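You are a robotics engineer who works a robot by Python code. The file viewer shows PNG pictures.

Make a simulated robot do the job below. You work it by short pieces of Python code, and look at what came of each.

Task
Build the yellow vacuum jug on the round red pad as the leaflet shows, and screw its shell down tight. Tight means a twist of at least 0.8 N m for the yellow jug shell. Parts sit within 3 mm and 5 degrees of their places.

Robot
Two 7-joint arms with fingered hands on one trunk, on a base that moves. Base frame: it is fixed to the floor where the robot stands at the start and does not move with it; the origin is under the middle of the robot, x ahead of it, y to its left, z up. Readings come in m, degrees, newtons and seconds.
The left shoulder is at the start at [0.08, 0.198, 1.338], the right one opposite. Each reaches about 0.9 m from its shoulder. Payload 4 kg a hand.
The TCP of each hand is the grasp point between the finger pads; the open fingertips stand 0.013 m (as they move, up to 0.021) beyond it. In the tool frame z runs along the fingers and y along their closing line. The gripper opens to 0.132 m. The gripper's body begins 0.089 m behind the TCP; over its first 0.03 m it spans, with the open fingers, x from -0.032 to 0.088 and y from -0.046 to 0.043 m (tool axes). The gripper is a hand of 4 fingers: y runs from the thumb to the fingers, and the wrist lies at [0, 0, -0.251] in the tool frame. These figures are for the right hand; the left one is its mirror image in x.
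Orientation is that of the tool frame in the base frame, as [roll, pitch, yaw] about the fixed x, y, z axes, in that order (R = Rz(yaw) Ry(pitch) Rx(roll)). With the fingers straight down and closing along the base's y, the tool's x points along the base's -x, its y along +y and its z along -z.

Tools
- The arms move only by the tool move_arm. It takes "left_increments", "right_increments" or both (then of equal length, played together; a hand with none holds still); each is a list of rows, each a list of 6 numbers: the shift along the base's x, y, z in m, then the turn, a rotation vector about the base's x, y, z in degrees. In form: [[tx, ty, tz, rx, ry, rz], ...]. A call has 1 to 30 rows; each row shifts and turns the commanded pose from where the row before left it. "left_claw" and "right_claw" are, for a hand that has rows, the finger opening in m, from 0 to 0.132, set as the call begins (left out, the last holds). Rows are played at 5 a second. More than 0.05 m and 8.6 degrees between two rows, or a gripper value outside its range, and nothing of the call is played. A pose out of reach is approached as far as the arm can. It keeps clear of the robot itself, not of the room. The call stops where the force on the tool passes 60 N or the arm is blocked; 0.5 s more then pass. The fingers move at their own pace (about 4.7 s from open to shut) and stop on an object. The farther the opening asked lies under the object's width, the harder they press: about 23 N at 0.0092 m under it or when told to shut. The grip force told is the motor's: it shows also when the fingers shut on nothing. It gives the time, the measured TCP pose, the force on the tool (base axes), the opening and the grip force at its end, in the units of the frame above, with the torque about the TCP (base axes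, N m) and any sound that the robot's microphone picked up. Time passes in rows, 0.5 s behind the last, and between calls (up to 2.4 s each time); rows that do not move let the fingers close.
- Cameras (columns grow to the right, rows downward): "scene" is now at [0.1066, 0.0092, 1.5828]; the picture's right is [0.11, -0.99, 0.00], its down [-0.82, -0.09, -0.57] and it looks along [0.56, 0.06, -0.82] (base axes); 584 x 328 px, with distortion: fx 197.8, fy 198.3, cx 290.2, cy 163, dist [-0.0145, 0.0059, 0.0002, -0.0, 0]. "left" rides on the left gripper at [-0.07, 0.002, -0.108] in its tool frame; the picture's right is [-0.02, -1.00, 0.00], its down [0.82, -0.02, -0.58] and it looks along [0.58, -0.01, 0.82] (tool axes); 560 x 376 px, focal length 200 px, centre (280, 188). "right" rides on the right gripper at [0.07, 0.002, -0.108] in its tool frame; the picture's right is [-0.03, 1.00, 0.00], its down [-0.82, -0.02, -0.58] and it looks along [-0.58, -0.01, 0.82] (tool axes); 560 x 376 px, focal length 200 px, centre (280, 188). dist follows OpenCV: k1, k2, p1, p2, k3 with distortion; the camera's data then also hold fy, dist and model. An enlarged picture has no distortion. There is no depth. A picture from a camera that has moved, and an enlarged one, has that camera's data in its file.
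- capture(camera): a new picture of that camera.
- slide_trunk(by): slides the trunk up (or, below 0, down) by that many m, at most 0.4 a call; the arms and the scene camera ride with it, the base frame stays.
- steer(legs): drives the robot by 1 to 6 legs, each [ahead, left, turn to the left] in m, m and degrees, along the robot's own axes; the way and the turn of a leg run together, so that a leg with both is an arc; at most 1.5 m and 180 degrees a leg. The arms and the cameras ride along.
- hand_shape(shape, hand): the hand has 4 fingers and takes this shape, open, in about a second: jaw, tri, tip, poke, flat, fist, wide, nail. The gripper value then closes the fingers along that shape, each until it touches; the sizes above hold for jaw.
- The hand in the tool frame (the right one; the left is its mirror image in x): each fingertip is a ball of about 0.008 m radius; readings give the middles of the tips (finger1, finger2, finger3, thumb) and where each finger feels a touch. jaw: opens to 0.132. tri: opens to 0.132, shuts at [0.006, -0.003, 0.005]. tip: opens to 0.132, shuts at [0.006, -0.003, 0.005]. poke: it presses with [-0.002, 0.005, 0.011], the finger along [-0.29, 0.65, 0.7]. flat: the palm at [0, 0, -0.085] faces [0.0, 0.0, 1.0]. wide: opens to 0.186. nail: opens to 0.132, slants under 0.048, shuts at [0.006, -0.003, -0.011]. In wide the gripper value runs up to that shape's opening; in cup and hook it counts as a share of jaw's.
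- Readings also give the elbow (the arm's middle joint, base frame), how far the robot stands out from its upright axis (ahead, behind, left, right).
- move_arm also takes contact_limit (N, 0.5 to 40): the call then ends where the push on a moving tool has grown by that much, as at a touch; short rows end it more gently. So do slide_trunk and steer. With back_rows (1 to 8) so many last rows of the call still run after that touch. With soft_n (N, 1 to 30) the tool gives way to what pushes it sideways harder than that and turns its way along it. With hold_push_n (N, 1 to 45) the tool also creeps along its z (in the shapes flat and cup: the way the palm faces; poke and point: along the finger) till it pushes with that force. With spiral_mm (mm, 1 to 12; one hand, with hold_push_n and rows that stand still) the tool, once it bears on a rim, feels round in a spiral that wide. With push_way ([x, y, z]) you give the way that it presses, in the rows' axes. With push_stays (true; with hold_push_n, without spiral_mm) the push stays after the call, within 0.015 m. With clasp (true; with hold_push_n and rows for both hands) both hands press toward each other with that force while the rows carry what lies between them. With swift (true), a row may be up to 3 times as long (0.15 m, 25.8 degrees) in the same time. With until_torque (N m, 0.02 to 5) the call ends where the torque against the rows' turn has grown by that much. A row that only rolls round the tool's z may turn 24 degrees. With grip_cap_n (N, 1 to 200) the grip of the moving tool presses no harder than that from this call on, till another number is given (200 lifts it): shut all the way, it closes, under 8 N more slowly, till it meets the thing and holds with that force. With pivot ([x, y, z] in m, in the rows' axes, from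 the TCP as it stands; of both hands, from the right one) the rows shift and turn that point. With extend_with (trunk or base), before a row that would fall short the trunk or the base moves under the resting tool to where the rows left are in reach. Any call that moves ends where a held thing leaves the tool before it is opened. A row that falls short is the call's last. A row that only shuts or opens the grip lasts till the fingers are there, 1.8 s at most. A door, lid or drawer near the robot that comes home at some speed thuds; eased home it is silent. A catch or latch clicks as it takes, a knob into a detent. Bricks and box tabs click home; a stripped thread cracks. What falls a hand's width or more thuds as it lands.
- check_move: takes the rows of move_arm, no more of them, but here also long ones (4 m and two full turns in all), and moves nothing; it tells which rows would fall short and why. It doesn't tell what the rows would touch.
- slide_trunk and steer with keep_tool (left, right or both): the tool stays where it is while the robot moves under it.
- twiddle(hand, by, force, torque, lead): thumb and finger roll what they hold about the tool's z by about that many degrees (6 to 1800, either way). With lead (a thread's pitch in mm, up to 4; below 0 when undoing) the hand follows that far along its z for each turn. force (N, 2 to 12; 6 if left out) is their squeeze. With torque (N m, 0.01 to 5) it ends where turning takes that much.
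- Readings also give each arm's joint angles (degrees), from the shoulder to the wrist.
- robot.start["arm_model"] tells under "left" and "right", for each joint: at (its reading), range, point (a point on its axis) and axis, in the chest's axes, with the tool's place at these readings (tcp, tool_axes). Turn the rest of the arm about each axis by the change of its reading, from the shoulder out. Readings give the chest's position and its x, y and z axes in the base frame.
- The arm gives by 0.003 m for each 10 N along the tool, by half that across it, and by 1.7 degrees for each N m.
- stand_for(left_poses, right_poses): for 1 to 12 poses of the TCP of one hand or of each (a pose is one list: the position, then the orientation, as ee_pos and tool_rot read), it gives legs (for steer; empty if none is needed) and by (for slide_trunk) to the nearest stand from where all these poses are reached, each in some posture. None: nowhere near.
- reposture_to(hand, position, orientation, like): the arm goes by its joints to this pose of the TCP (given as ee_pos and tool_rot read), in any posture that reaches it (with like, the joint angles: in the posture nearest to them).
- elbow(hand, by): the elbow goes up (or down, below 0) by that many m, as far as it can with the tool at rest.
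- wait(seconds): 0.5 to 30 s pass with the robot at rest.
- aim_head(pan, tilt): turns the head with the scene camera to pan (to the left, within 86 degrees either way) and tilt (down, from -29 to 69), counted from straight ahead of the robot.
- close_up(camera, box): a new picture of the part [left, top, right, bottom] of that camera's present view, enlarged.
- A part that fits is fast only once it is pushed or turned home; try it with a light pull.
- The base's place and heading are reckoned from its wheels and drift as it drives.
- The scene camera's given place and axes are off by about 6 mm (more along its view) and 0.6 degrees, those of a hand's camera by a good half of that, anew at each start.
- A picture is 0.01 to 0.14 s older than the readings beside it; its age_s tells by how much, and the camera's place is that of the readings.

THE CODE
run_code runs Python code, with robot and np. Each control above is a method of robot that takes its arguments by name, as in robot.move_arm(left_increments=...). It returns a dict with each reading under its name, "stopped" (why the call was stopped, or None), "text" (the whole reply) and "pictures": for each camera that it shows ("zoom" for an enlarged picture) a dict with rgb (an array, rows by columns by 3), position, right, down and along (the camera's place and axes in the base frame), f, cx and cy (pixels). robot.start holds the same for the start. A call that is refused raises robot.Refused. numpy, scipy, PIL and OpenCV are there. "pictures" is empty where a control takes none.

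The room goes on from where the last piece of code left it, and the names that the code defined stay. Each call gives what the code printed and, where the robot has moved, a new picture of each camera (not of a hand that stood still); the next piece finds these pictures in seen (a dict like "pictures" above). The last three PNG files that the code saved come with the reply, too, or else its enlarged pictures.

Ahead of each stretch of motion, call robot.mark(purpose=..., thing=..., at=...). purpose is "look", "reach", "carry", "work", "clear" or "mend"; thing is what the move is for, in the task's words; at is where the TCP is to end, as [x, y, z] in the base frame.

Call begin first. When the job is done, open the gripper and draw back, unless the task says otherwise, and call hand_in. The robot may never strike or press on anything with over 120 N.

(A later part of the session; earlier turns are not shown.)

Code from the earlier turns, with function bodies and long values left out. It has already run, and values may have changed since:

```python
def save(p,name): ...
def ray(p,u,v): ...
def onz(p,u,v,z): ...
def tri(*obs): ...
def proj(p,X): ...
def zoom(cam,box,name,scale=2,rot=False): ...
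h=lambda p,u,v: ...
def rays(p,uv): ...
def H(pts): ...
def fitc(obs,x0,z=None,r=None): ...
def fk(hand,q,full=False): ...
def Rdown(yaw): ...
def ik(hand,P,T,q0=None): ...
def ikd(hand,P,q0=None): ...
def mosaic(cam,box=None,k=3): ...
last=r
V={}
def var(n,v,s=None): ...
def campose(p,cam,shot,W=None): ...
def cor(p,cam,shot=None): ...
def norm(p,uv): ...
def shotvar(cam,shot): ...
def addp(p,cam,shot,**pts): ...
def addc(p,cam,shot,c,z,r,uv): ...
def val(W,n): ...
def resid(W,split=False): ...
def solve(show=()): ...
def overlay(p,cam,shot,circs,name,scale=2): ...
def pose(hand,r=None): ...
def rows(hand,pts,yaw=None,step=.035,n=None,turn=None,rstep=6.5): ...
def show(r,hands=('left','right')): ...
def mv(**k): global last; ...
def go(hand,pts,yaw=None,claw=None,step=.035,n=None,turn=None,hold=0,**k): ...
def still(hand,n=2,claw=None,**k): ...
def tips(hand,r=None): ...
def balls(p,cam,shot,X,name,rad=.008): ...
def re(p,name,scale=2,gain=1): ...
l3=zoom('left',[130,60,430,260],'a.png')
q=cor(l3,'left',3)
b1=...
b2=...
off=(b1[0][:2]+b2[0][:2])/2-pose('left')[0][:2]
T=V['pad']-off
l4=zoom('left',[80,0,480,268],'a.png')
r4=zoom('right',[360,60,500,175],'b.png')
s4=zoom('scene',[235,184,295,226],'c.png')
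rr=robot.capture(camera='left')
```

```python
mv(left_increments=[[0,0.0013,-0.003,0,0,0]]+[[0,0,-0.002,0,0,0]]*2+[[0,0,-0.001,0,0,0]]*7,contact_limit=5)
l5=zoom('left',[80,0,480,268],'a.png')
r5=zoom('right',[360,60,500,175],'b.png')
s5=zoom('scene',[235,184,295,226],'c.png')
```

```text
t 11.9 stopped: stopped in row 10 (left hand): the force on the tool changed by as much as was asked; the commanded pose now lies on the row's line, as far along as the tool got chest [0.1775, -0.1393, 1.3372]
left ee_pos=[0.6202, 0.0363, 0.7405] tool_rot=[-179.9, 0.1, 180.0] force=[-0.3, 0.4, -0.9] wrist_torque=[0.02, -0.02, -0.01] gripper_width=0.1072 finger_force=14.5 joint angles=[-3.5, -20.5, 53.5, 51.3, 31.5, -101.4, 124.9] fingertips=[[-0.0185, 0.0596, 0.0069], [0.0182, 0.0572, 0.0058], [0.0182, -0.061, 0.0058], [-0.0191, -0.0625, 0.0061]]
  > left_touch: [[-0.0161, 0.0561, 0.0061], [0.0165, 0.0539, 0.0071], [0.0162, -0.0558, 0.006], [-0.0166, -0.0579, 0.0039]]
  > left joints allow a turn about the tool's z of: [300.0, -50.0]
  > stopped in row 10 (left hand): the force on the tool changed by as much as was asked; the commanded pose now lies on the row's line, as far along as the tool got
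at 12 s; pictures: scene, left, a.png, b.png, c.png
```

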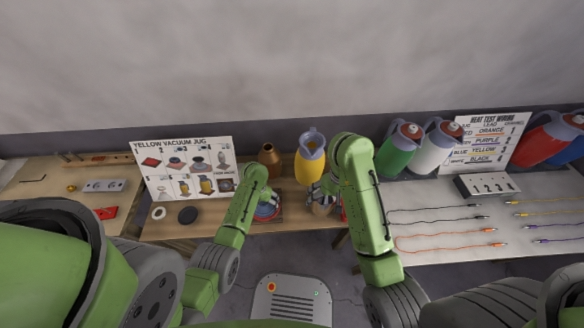

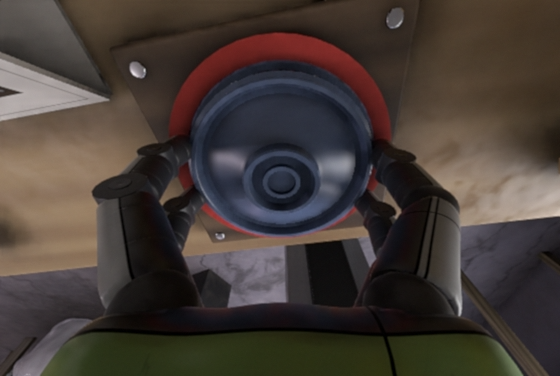

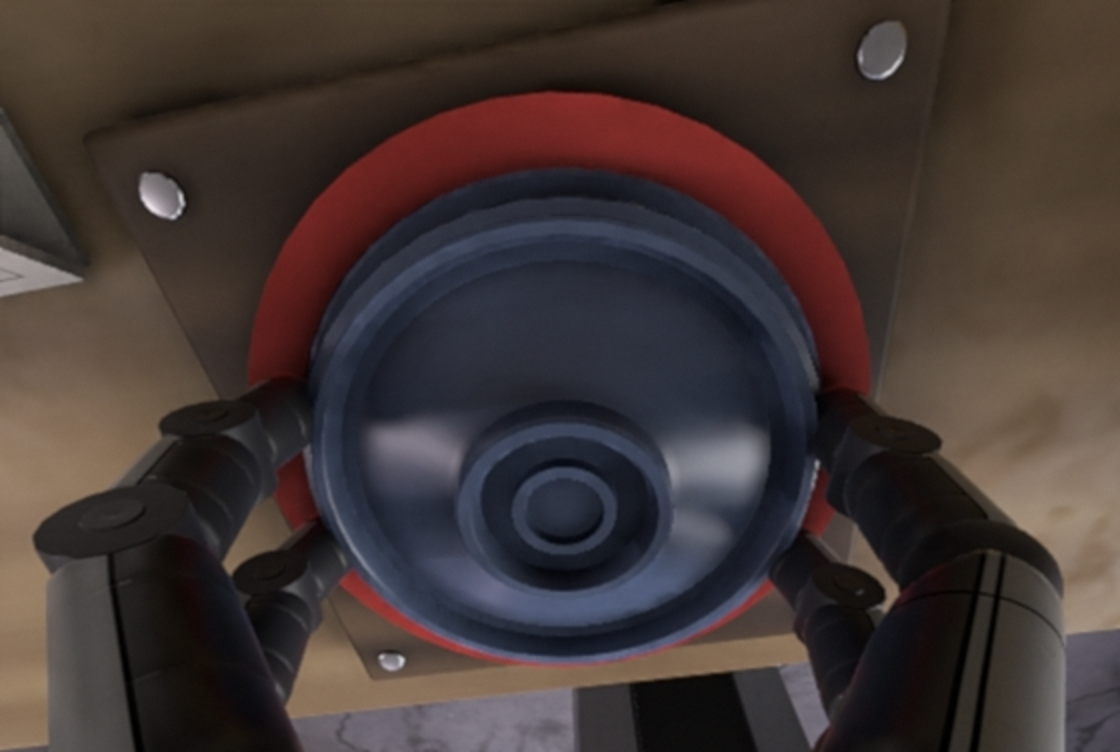

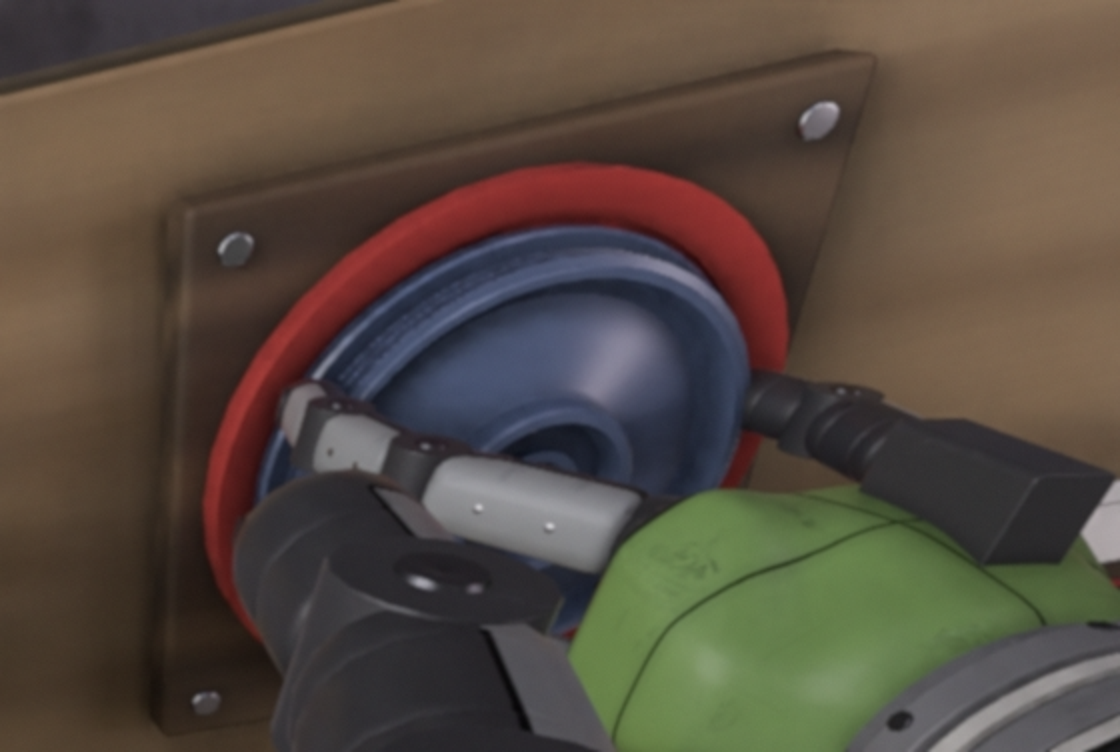

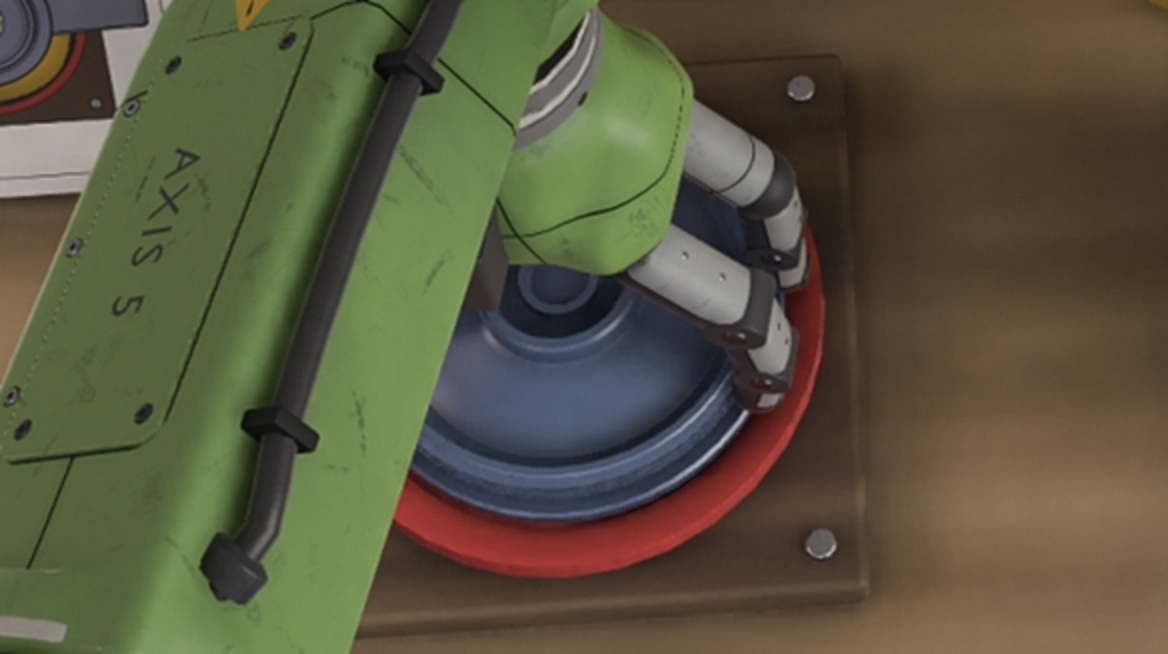

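```python
st5=last
addp(l5,'left',5,FL=(162,196),FR=(882,50),NL=(391,661))
addc(l5,'left',5,'pad','pad_z','pad_r',[(249,370),(291,232),(405,130),(560,92),(715,132),(825,240),(870,375)])
addp(r5,'right',5,NL=(820,121),NR=(237,249),FR=(206,703))
addp(s5,'scene',5,FR=(801,88),NR=(821,543))
var('base5',[.619,.034],1);var('dz5',.021,.02)
addc(l5,'left',5,'base5','bs_z+dz5','bs_r',[(512,511),(528,480),(565,466),(602,480),(617,511),(602,542),(565,555),(528,542)])
addc(l5,'left',5,'base5','bf_z+dz5','bf_r',[(312,360),(360,260),(450,191),(562,167),(680,193),(770,265),(818,370)])
addc(r5,'right',5,'base5','bf_z+dz5','bf_r',[(256,490),(325,355),(440,262),(570,225),(670,247)])
addc(s5,'scene',5,'base5','bf_z+dz5','bf_r',[(410,470),(470,505),(550,520),(650,499),(745,422)])
addc(s5,'scene',5,'base5','bs_z+dz5','bs_r',[(518,278),(530,305),(557,315),(586,304),(598,278)])
solve(['pad','pad_z','padi_z','base5','dz5','bf_z','kNL','kFL','NL'])
r5z=zoom('right',[378,82,458,136],'a.png')
s5z=zoom('scene',[252,205,284,223],'b.png')
```

```text
rms 0.9672998727062564
  big ('right', 0, ('pad', 'pad_z', 'pad_r')) [ 2.9 -3.  -1.9  1.8  3.9  0.6  0.3]
  big ('right', 1, ('base0', 'bb_z', 'bb_r')) [0.5 1.8 1.2 6.3 5.3 1.4]
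  big ('right', 0, ('cu0', 'cf_z', 'cf_r')) [ 3.8 -0.5  2.   1.6 -0.3  2.1]
  big ('right', 4, ('base4', 'bu_z+dz4', 'bu_r')) [ 1.1  3.6  3.   0.7 -0.2  1.6]
pad [0.618  0.0351] +- [0.0008 0.0004]
pad_z [0.7235] +- [0.0014]
padi_z [0.7212] +- [0.0014]
base5 [0.6192 0.034 ] +- [0.0008 0.0004]
dz5 [0.0217] +- [0.0005]
bf_z [0.7015] +- [0.0014]
kNL [0.5846 0.0579 0.7233] +- [0.0008 0.0004 0.0014]
kFL [0.6407 0.0688 0.7231] +- [0.0009 0.0005 0.0016]
NL [0.534  0.0926 0.7152] +- [0.0009 0.0004 0.0014]
at 12 s; pictures: a.png, b.png
```

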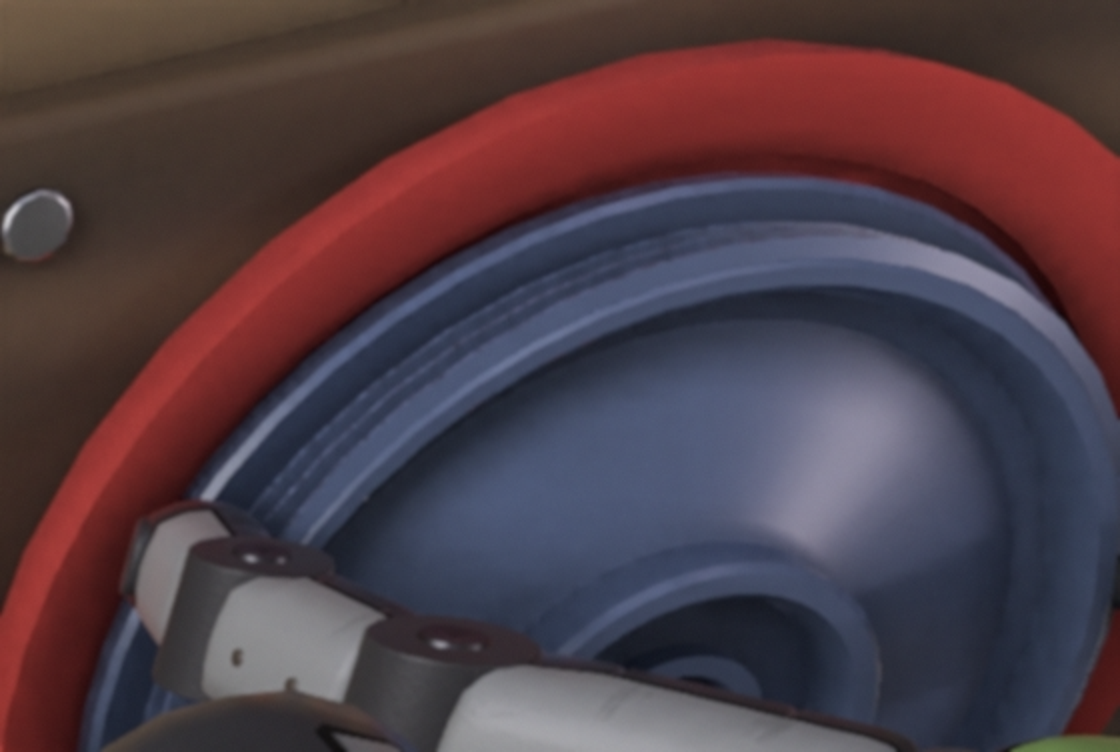

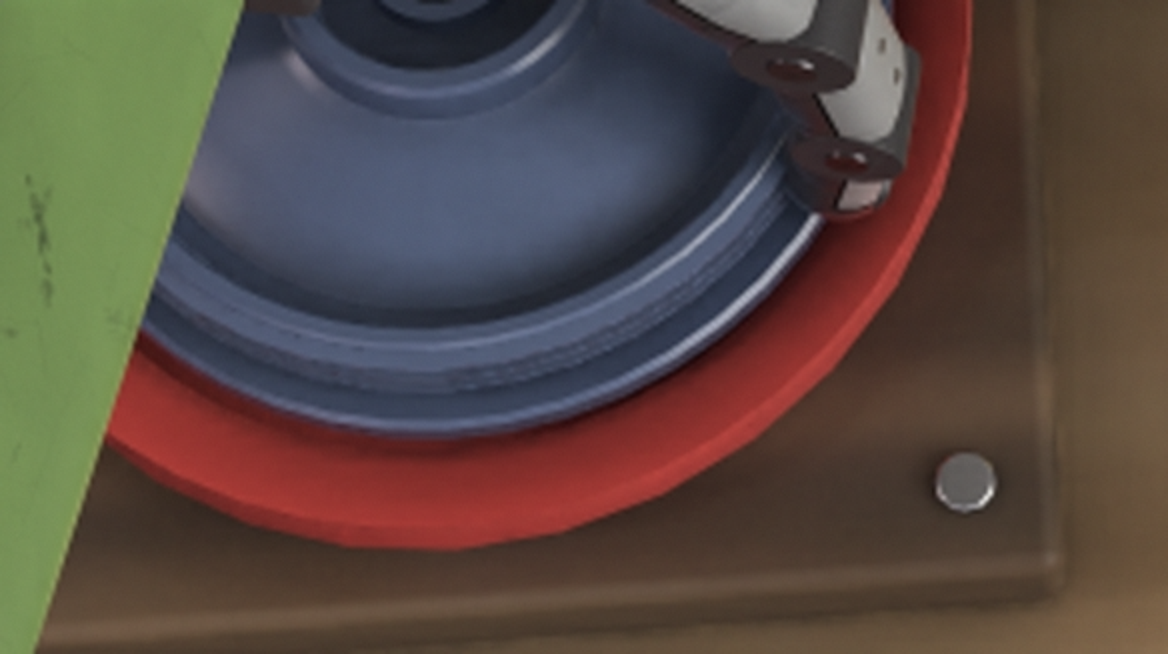

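```python
mv(left_increments=[[-0.0013,0.0012,0,0,0,0]]+[[0]*6]*5,hold_push_n=6)
l6=zoom('left',[80,0,480,268],'a.png')
r6z=zoom('right',[378,82,458,136],'b.png')
s6z=zoom('scene',[252,205,284,223],'c.png')
```

```text
t 13.3 stopped: None chest [0.177, -0.1386, 1.3367]
left ee_pos=[0.6204, 0.0365, 0.7403] tool_rot=[-179.9, 0.2, 180.0] force=[1.0, -1.9, 5.4] wrist_torque=[0.07, 0.03, -0.01] gripper_width=0.1072 finger_force=14.7 joint angles=[-3.4, -20.4, 53.4, 51.2, 31.4, -101.1, 124.7] fingertips=[[-0.0185, 0.0596, 0.0069], [0.0182, 0.0572, 0.0058], [0.0182, -0.061, 0.0058], [-0.0191, -0.0625, 0.0061]]
  > left_mean force: [0.34, -1.4, 5.35]
  > left_touch: [[-0.0163, 0.0563, 0.0059], [0.0173, 0.0535, 0.0071], [0.0162, -0.0567, 0.0057], [-0.0168, -0.0577, 0.004]]
  > right_mean force: [0.0, -0.02, -0.03]
  > left joints allow a turn about the tool's z of: [300.0, -50.0]
at 13 s; pictures: scene, a.png, b.png, c.png
```

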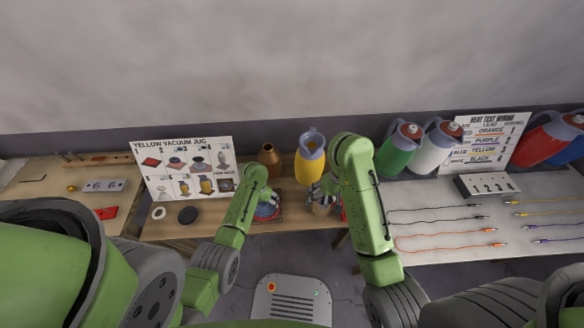

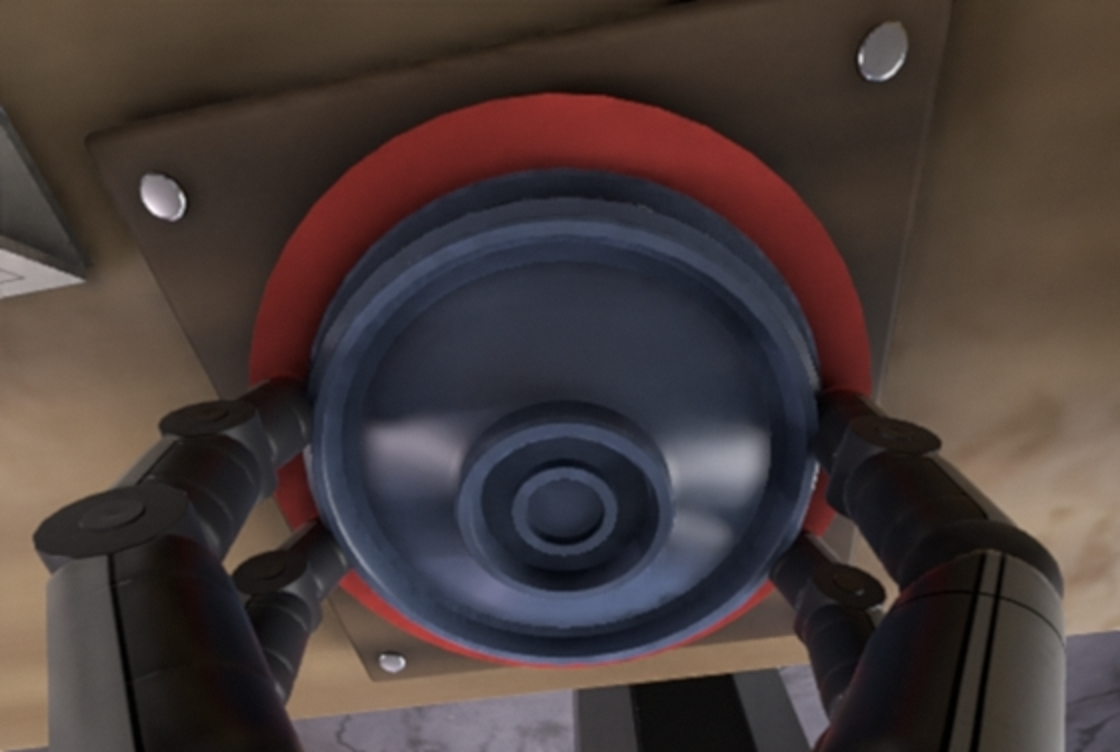

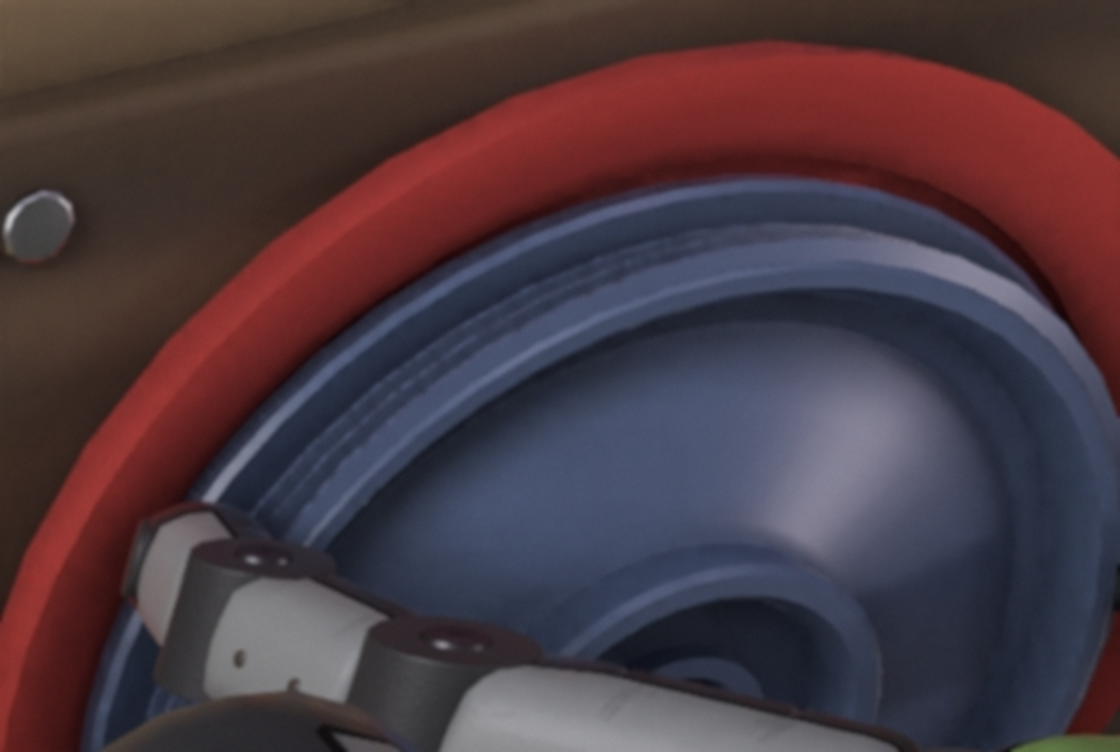

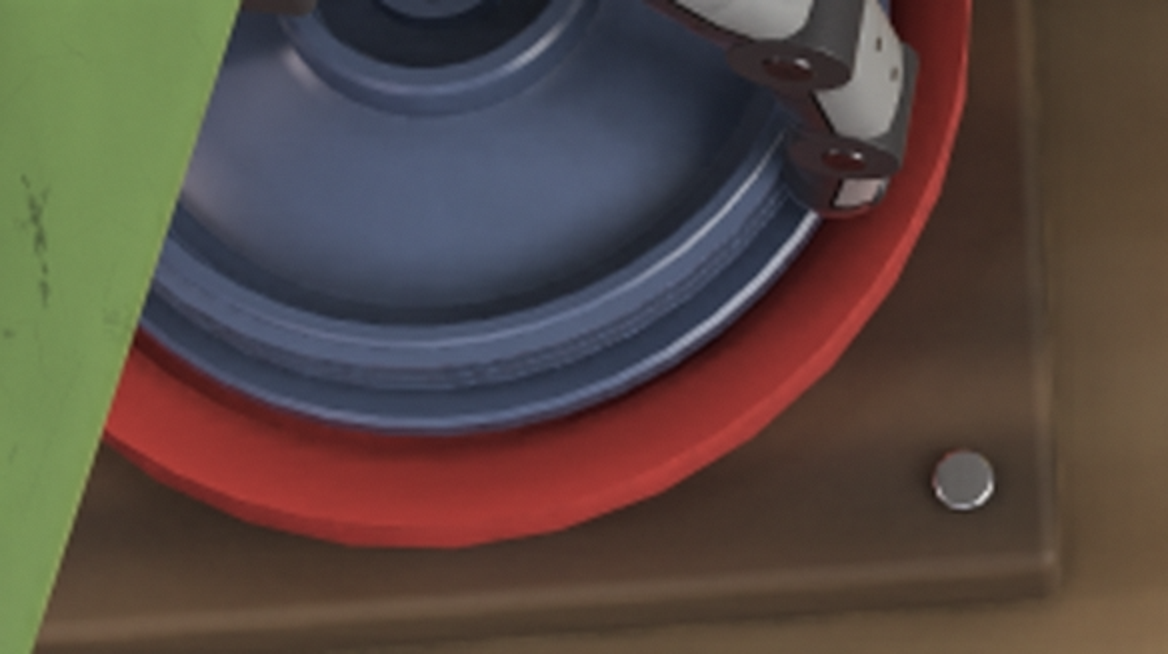

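```python
robot.mark(purpose='work',thing='blue jug base',at=[0.619,0.037,0.739])
mv(left_increments=[[0,0,0,0,0,-3]]*16,hold_push_n=4,until_torque=0.5,pivot=[-0.001,-0.0023,0])
l7=zoom('left',[80,0,480,268],'a.png')
r7z=zoom('right',[378,82,458,136],'b.png')
s7z=zoom('scene',[252,205,284,223],'c.png')
```

```text
t 16.6 stopped: stopped in row 14 (left hand): the torque grew by the amount asked; the commanded pose is now the measured one chest [0.1773, -0.139, 1.3377]
left ee_pos=[0.6198, 0.0394, 0.7402] tool_rot=[180.0, -0.2, 143.9] force=[-0.9, -0.3, 0.7] wrist_torque=[0.0, -0.02, 0.04] gripper_width=0.1069 finger_force=14.9 joint angles=[-3.3, -19.5, 51.3, 53.3, 32.0, -102.7, 89.2] fingertips=[[-0.0185, 0.0596, 0.0069], [0.0182, 0.0572, 0.0058], [0.0182, -0.061, 0.0058], [-0.0191, -0.0625, 0.0061]]
  > left_touch: [[-0.0168, 0.0552, 0.0063], [0.017, 0.0539, 0.0076], [0.0171, -0.0561, 0.0058], [-0.018, -0.0579, 0.0042]]
  > left joints allow a turn about the tool's z of: [260.0, -80.0]
  > stopped in row 14 (left hand): the torque grew by the amount asked; the commanded pose is now the measured one
at 17 s; pictures: scene, left, a.png, b.png, c.png
```

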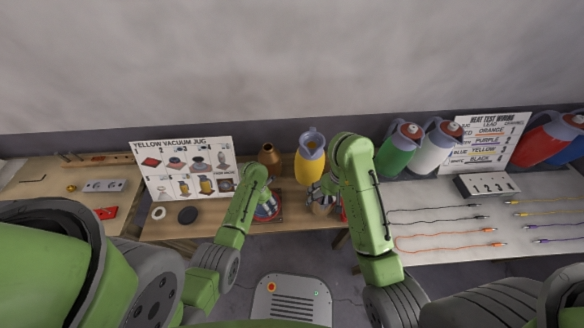

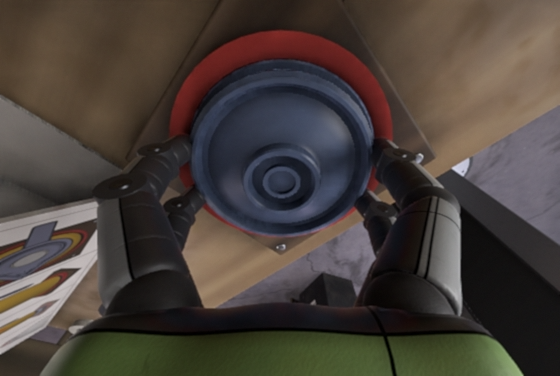

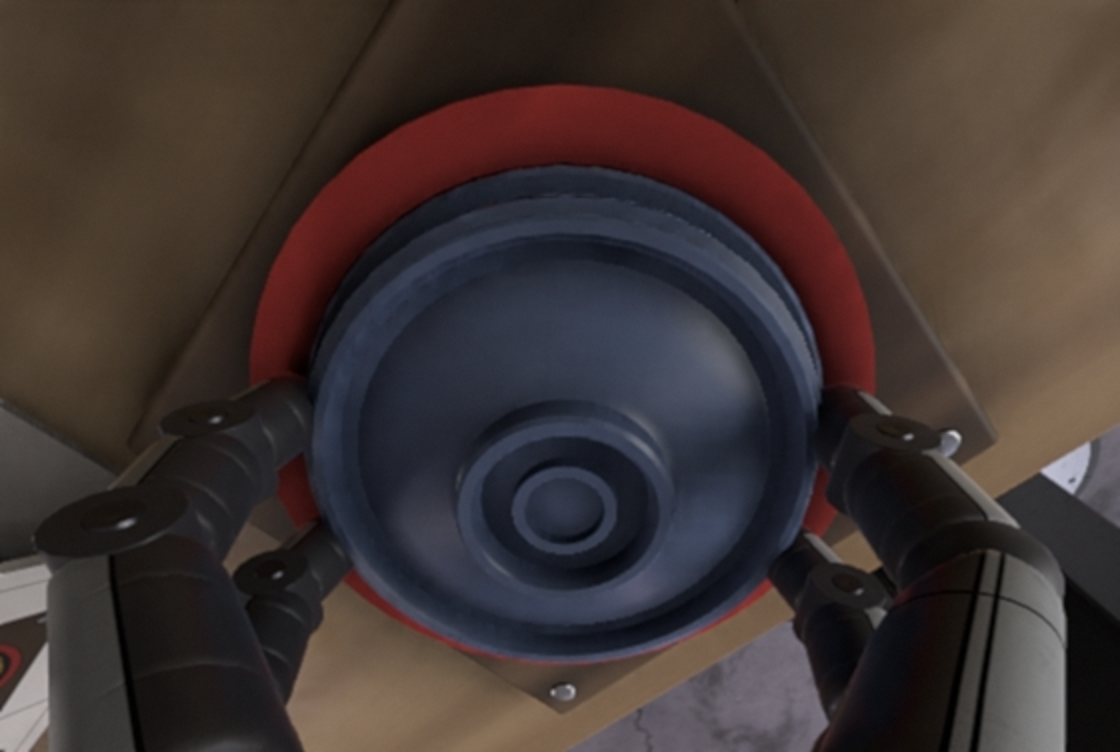

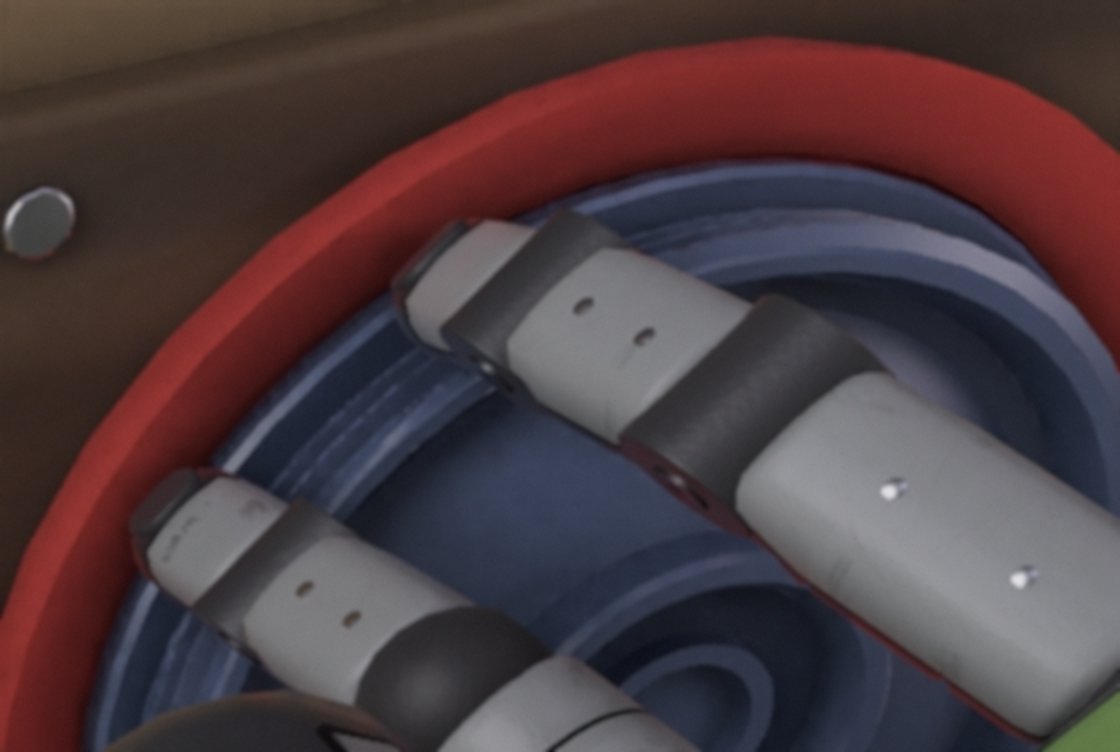

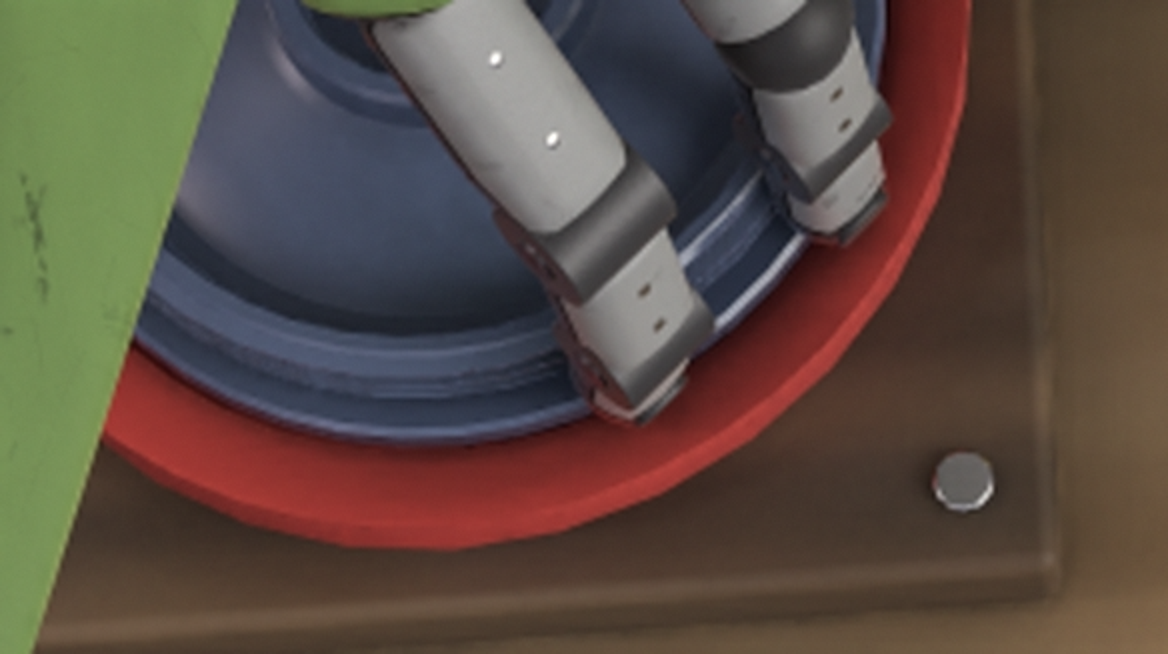

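```python
st7=last
robot.mark(purpose='clear',thing='blue jug base',at=[0.62,0.04,0.78])
still('left',2,claw=0.124)
robot.mark(purpose='reach',thing='black cushion',at=[0.528,0.367,0.72])
go('left',[[0.619,0.043,0.775],[0.595,0.11,0.80],[0.54,0.30,0.785],[0.5283,0.367,0.75]],yaw=180,step=.035,hold=1)
l8=zoom('left',[130,40,430,240],'a.png')
s8=zoom('scene',[235,184,295,226],'b.png')
r8=zoom('right',[360,60,500,175],'c.png')
```

```text
t 18.8 stopped: None chest [0.177, -0.1387, 1.3377]
left ee_pos=[0.6194, 0.0395, 0.7397] tool_rot=[-179.9, -0.1, 143.4] force=[0.1, -0.5, -0.7] wrist_torque=[0.0, 0.04, 0.0] gripper_width=0.1235 finger_force=0.1 joint angles=[-3.3, -19.5, 51.1, 53.3, 32.0, -102.5, 88.6] fingertips=[[-0.018, 0.0697, 0.005], [0.0179, 0.0694, 0.0062], [0.0173, -0.0699, 0.0046], [-0.0188, -0.0706, 0.0048]]
  > left_mean force: [0.01, 0.23, 0.02]
  > right_mean force: [0.1, -0.01, 0.16]
  > left joints allow a turn about the tool's z of: [260.0, -80.0]
t 21.8 stopped: None chest [0.1761, -0.138, 1.333]
left ee_pos=[0.5297, 0.3659, 0.7512] tool_rot=[179.9, 0.0, -179.9] force=[0.5, -0.2, -0.4] wrist_torque=[-0.01, 0.02, 0.0] gripper_width=0.1236 finger_force=0.0 joint angles=[48.1, -9.4, 49.2, 45.8, 32.3, -103.2, 74.2] fingertips=[[-0.018, 0.0697, 0.005], [0.0179, 0.0694, 0.0062], [0.0173, -0.0699, 0.0046], [-0.0188, -0.0706, 0.0048]]
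  > left joints allow a turn about the tool's z of: [250.0, -100.0]
at 22 s; pictures: scene, left, a.png, b.png, c.png
```

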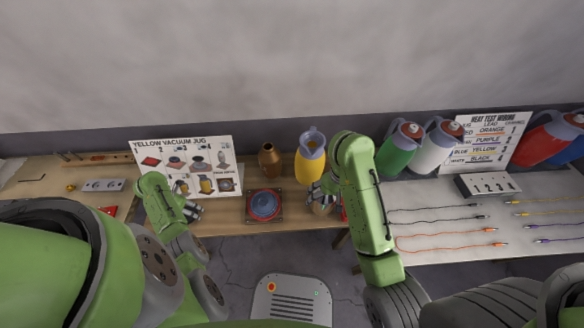

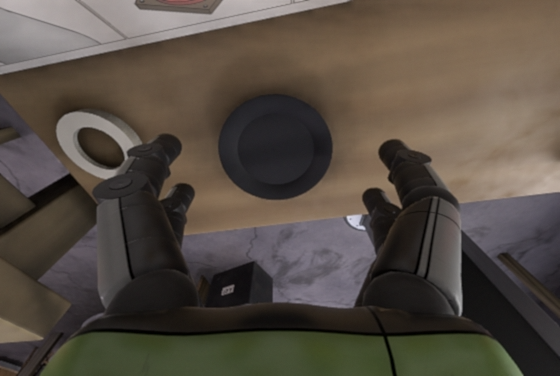

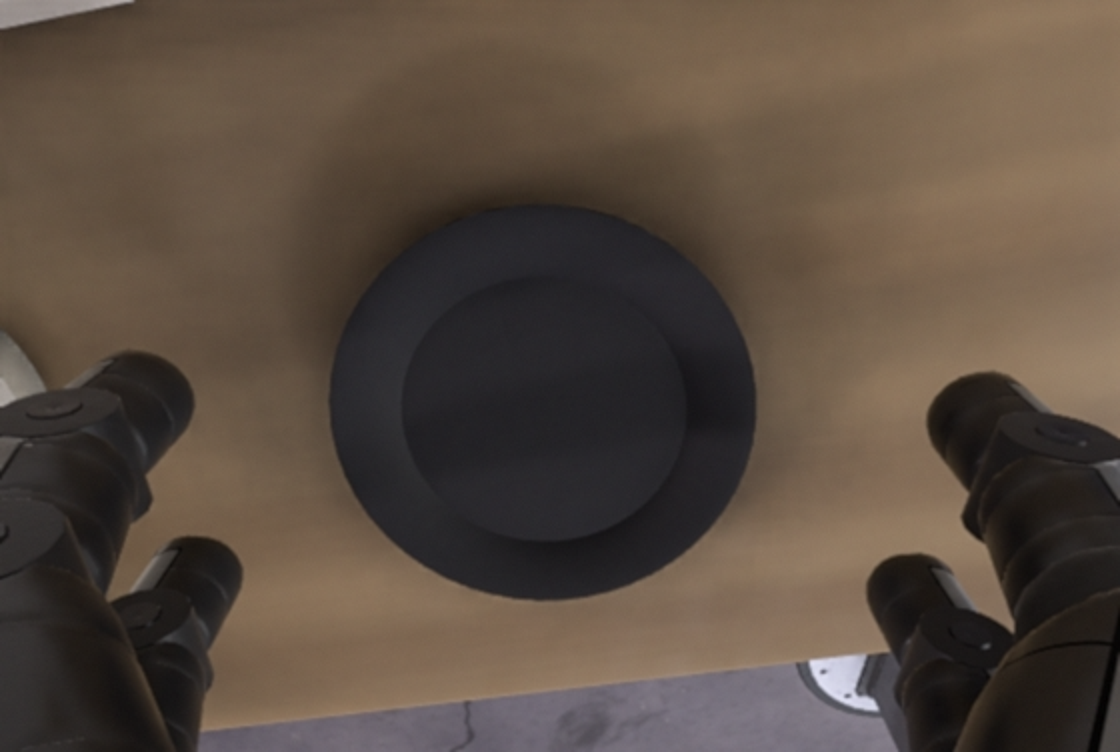

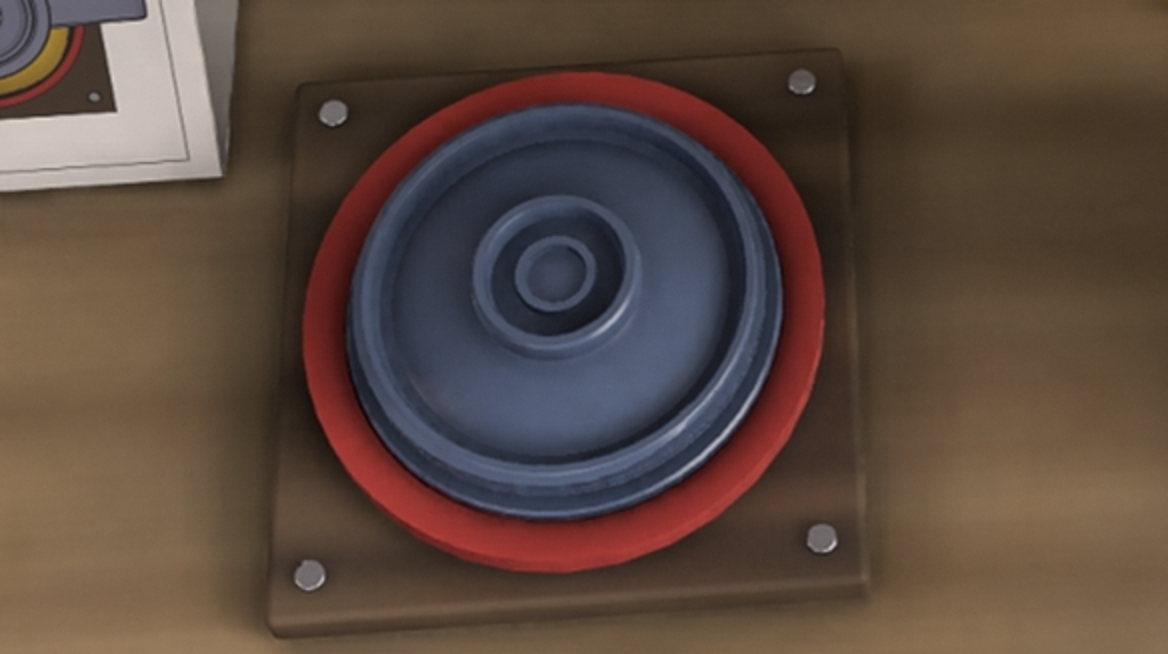

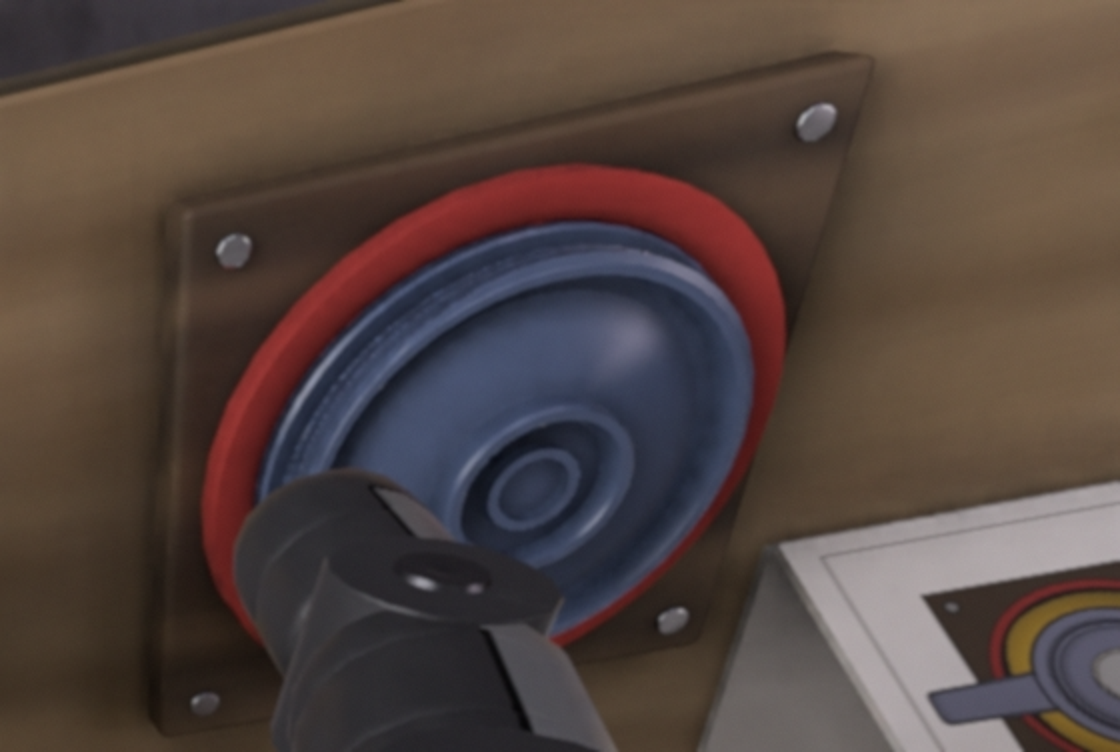

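```python
st8=last
addc(l8,'left',8,'cu0','cu_z','cu_r',[(330,405),(375,283),(455,223),(545,205),(640,228),(715,290),(757,405),(715,520),(635,582),(545,600),(450,580),(370,518)])
addc(l8,'left',8,'cu0','cf_z','cf_r',[(401,408),(440,316),(545,275),(650,320),(687,408),(648,500),(545,541),(440,499)])
addp(l7,'left',7,NL=(563,692))
addc(l7,'left',7,'pad','pad_z','pad_r',[(250,360),(295,222),(410,122),(565,84),(720,124),(835,235),(875,370)])
addp(s8,'scene',8,FR=(802,81),NR=(822,538),FL=(333,113),NL=(309,575))
addp(r8,'right',8,NL=(817,122),NR=(235,251),FR=(205,704),FL=(673,620))
var('base',[.618,.035],1)
addc(s8,'scene',8,'base','bs_z+dz5','bs_r',[(515,277),(528,247),(558,236),(585,246),(596,272),(583,301),(553,312),(526,302)])
addc(s8,'scene',8,'base','bb_z+dz5','bb_r',[(490,275),(512,230),(560,212),(606,229),(623,270),(600,317),(552,334),(507,317)])
addc(r8,'right',8,'base','bs_z+dz5','bs_r',[(487,502),(505,468),(550,448),(580,474),(562,510),(518,531)])
addc(l7,'left',7,'base','bs_z+dz5','bs_r',[(512,511),(528,480),(565,466),(602,480),(617,511),(602,542),(565,555),(528,542)])
solve(['cam_left','pad','base','dz5','cu0','cu_z','cu_r','cf_z','cf_r','bb_z','bs_z','bf_z'])
l8r=zoom('left',[30,95,170,189],'a.png')
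z=zoom('scene',[184,148,236,178],'b.png')
r8c=zoom('right',[520,30,560,80],'c.png',scale=1)
```

```text
rms 0.9317815000838316
  big ('right', 0, ('pad', 'pad_z', 'pad_r')) [ 2.9 -3.1 -1.9  1.9  4.   0.6  0.4]
  big ('right', 1, ('base0', 'bb_z', 'bb_r')) [0.3 1.6 1.3 6.9 5.8 1.8]
  big ('right', 0, ('cu0', 'cf_z', 'cf_r')) [ 3.7 -0.5  2.1  1.4 -0.3  2.1]
  big ('right', 4, ('base4', 'bu_z+dz4', 'bu_r')) [ 1.2  3.8  3.2  0.8 -0.2  1.6]
cam_left [ 0.0008  0.0001 -0.0009  0.0028  0.0044 -0.0027] +- [0.0004 0.0008 0.0012 0.0017 0.0014 0.0016]
pad [0.6193 0.0353] +- [0.0007 0.0003]
base [0.6193 0.0349] +- [0.0007 0.0004]
dz5 [0.0219] +- [0.0004]
cu0 [0.5286 0.367 ] +- [0.0008 0.0004]
cu_z [0.7153] +- [0.0013]
cu_r [0.0449] +- [0.0001]
cf_z [0.7088] +- [0.0013]
cf_r [0.0313] +- [0.0001]
bb_z [0.7265] +- [0.0013]
bs_z [0.7251] +- [0.0013]
bf_z [0.7015] +- [0.0013]
at 22 s; pictures: a.png, b.png, c.png
```

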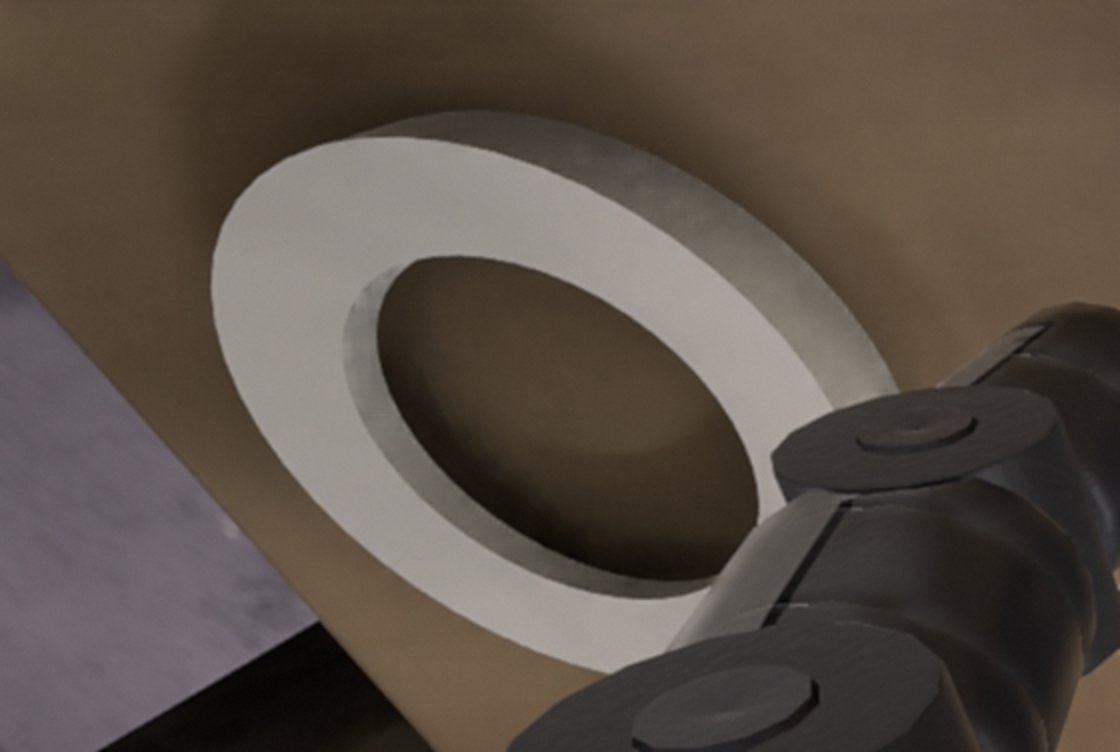

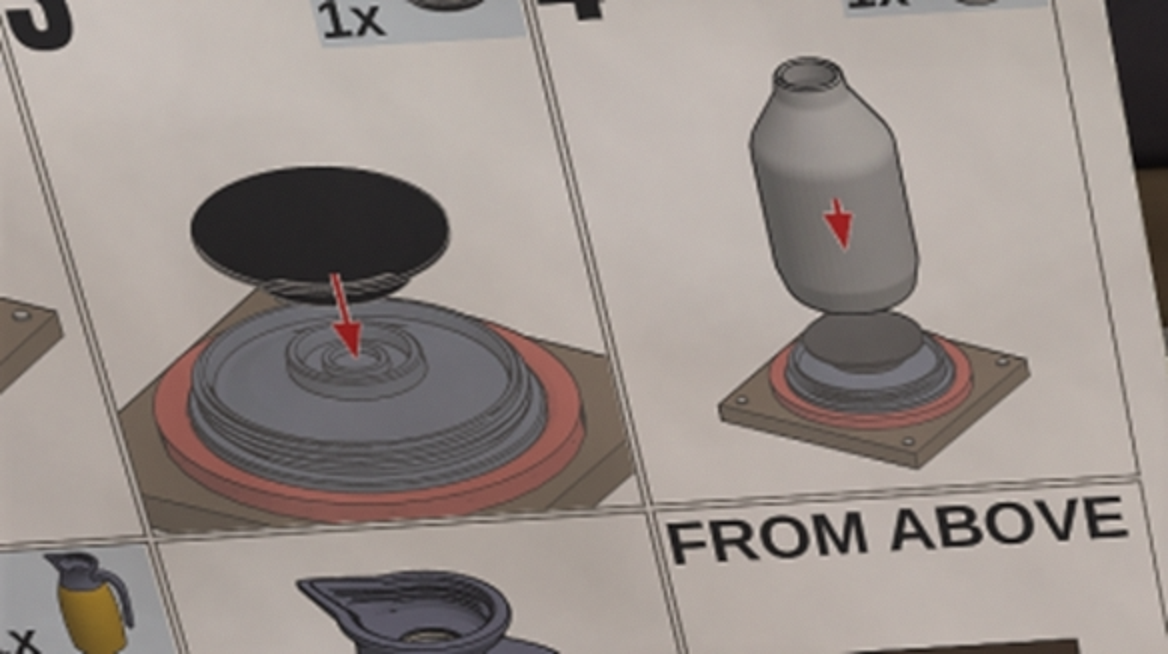

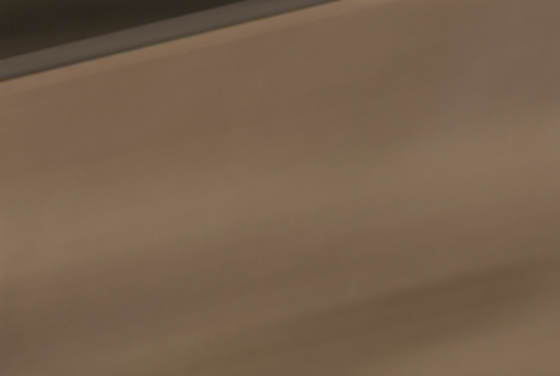

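```python
go('left',[0.5286,0.3675,0.7195],yaw=180,n=4,claw=0.098)
still('left',3,claw=0.068,grip_cap_n=9)
l9=zoom('left',[130,60,430,260],'a.png')
```

```text
t 23.2 stopped: None chest [0.1763, -0.1376, 1.333]
left ee_pos=[0.5273, 0.3673, 0.719] tool_rot=[179.9, 0.1, -179.9] force=[0.1, 0.2, -0.1] wrist_torque=[-0.01, 0.0, 0.0] gripper_width=0.0942 finger_force=0.0 joint angles=[48.7, -5.9, 43.6, 43.1, 29.3, -96.4, 70.6] fingertips=[[-0.0182, 0.0528, 0.0061], [0.0182, 0.054, 0.006], [0.0178, -0.0533, 0.0062], [-0.0191, -0.0539, 0.0061]]
  > left joints allow a turn about the tool's z of: [240.0, -100.0]
t 24.8 stopped: None chest [0.1763, -0.1375, 1.333]
left ee_pos=[0.5274, 0.3673, 0.7189] tool_rot=[179.9, 0.1, -179.9] force=[-1.4, 0.0, 0.1] wrist_torque=[-0.02, -0.04, 0.03] gripper_width=0.0753 finger_force=9.4 joint angles=[48.7, -5.9, 43.6, 43.1, 29.3, -96.4, 70.6] fingertips=[[-0.0179, 0.0448, 0.0054], [0.0179, 0.0423, 0.0059], [0.0186, -0.0451, 0.005], [-0.0194, -0.0486, 0.0051]]
  > left_mean force: [-0.03, 0.11, 0.1]
  > left_touch: [[-0.0165, 0.0413, 0.0017], [0.0159, 0.0396, 0.0002], [0.0169, -0.0403, 0.0016], [-0.0173, -0.043, 0.0027]]
  > right_mean force: [0.22, 0.04, -0.05]
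  > left joints allow a turn about the tool's z of: [240.0, -100.0]
at 25 s; pictures: scene, left, a.png
```

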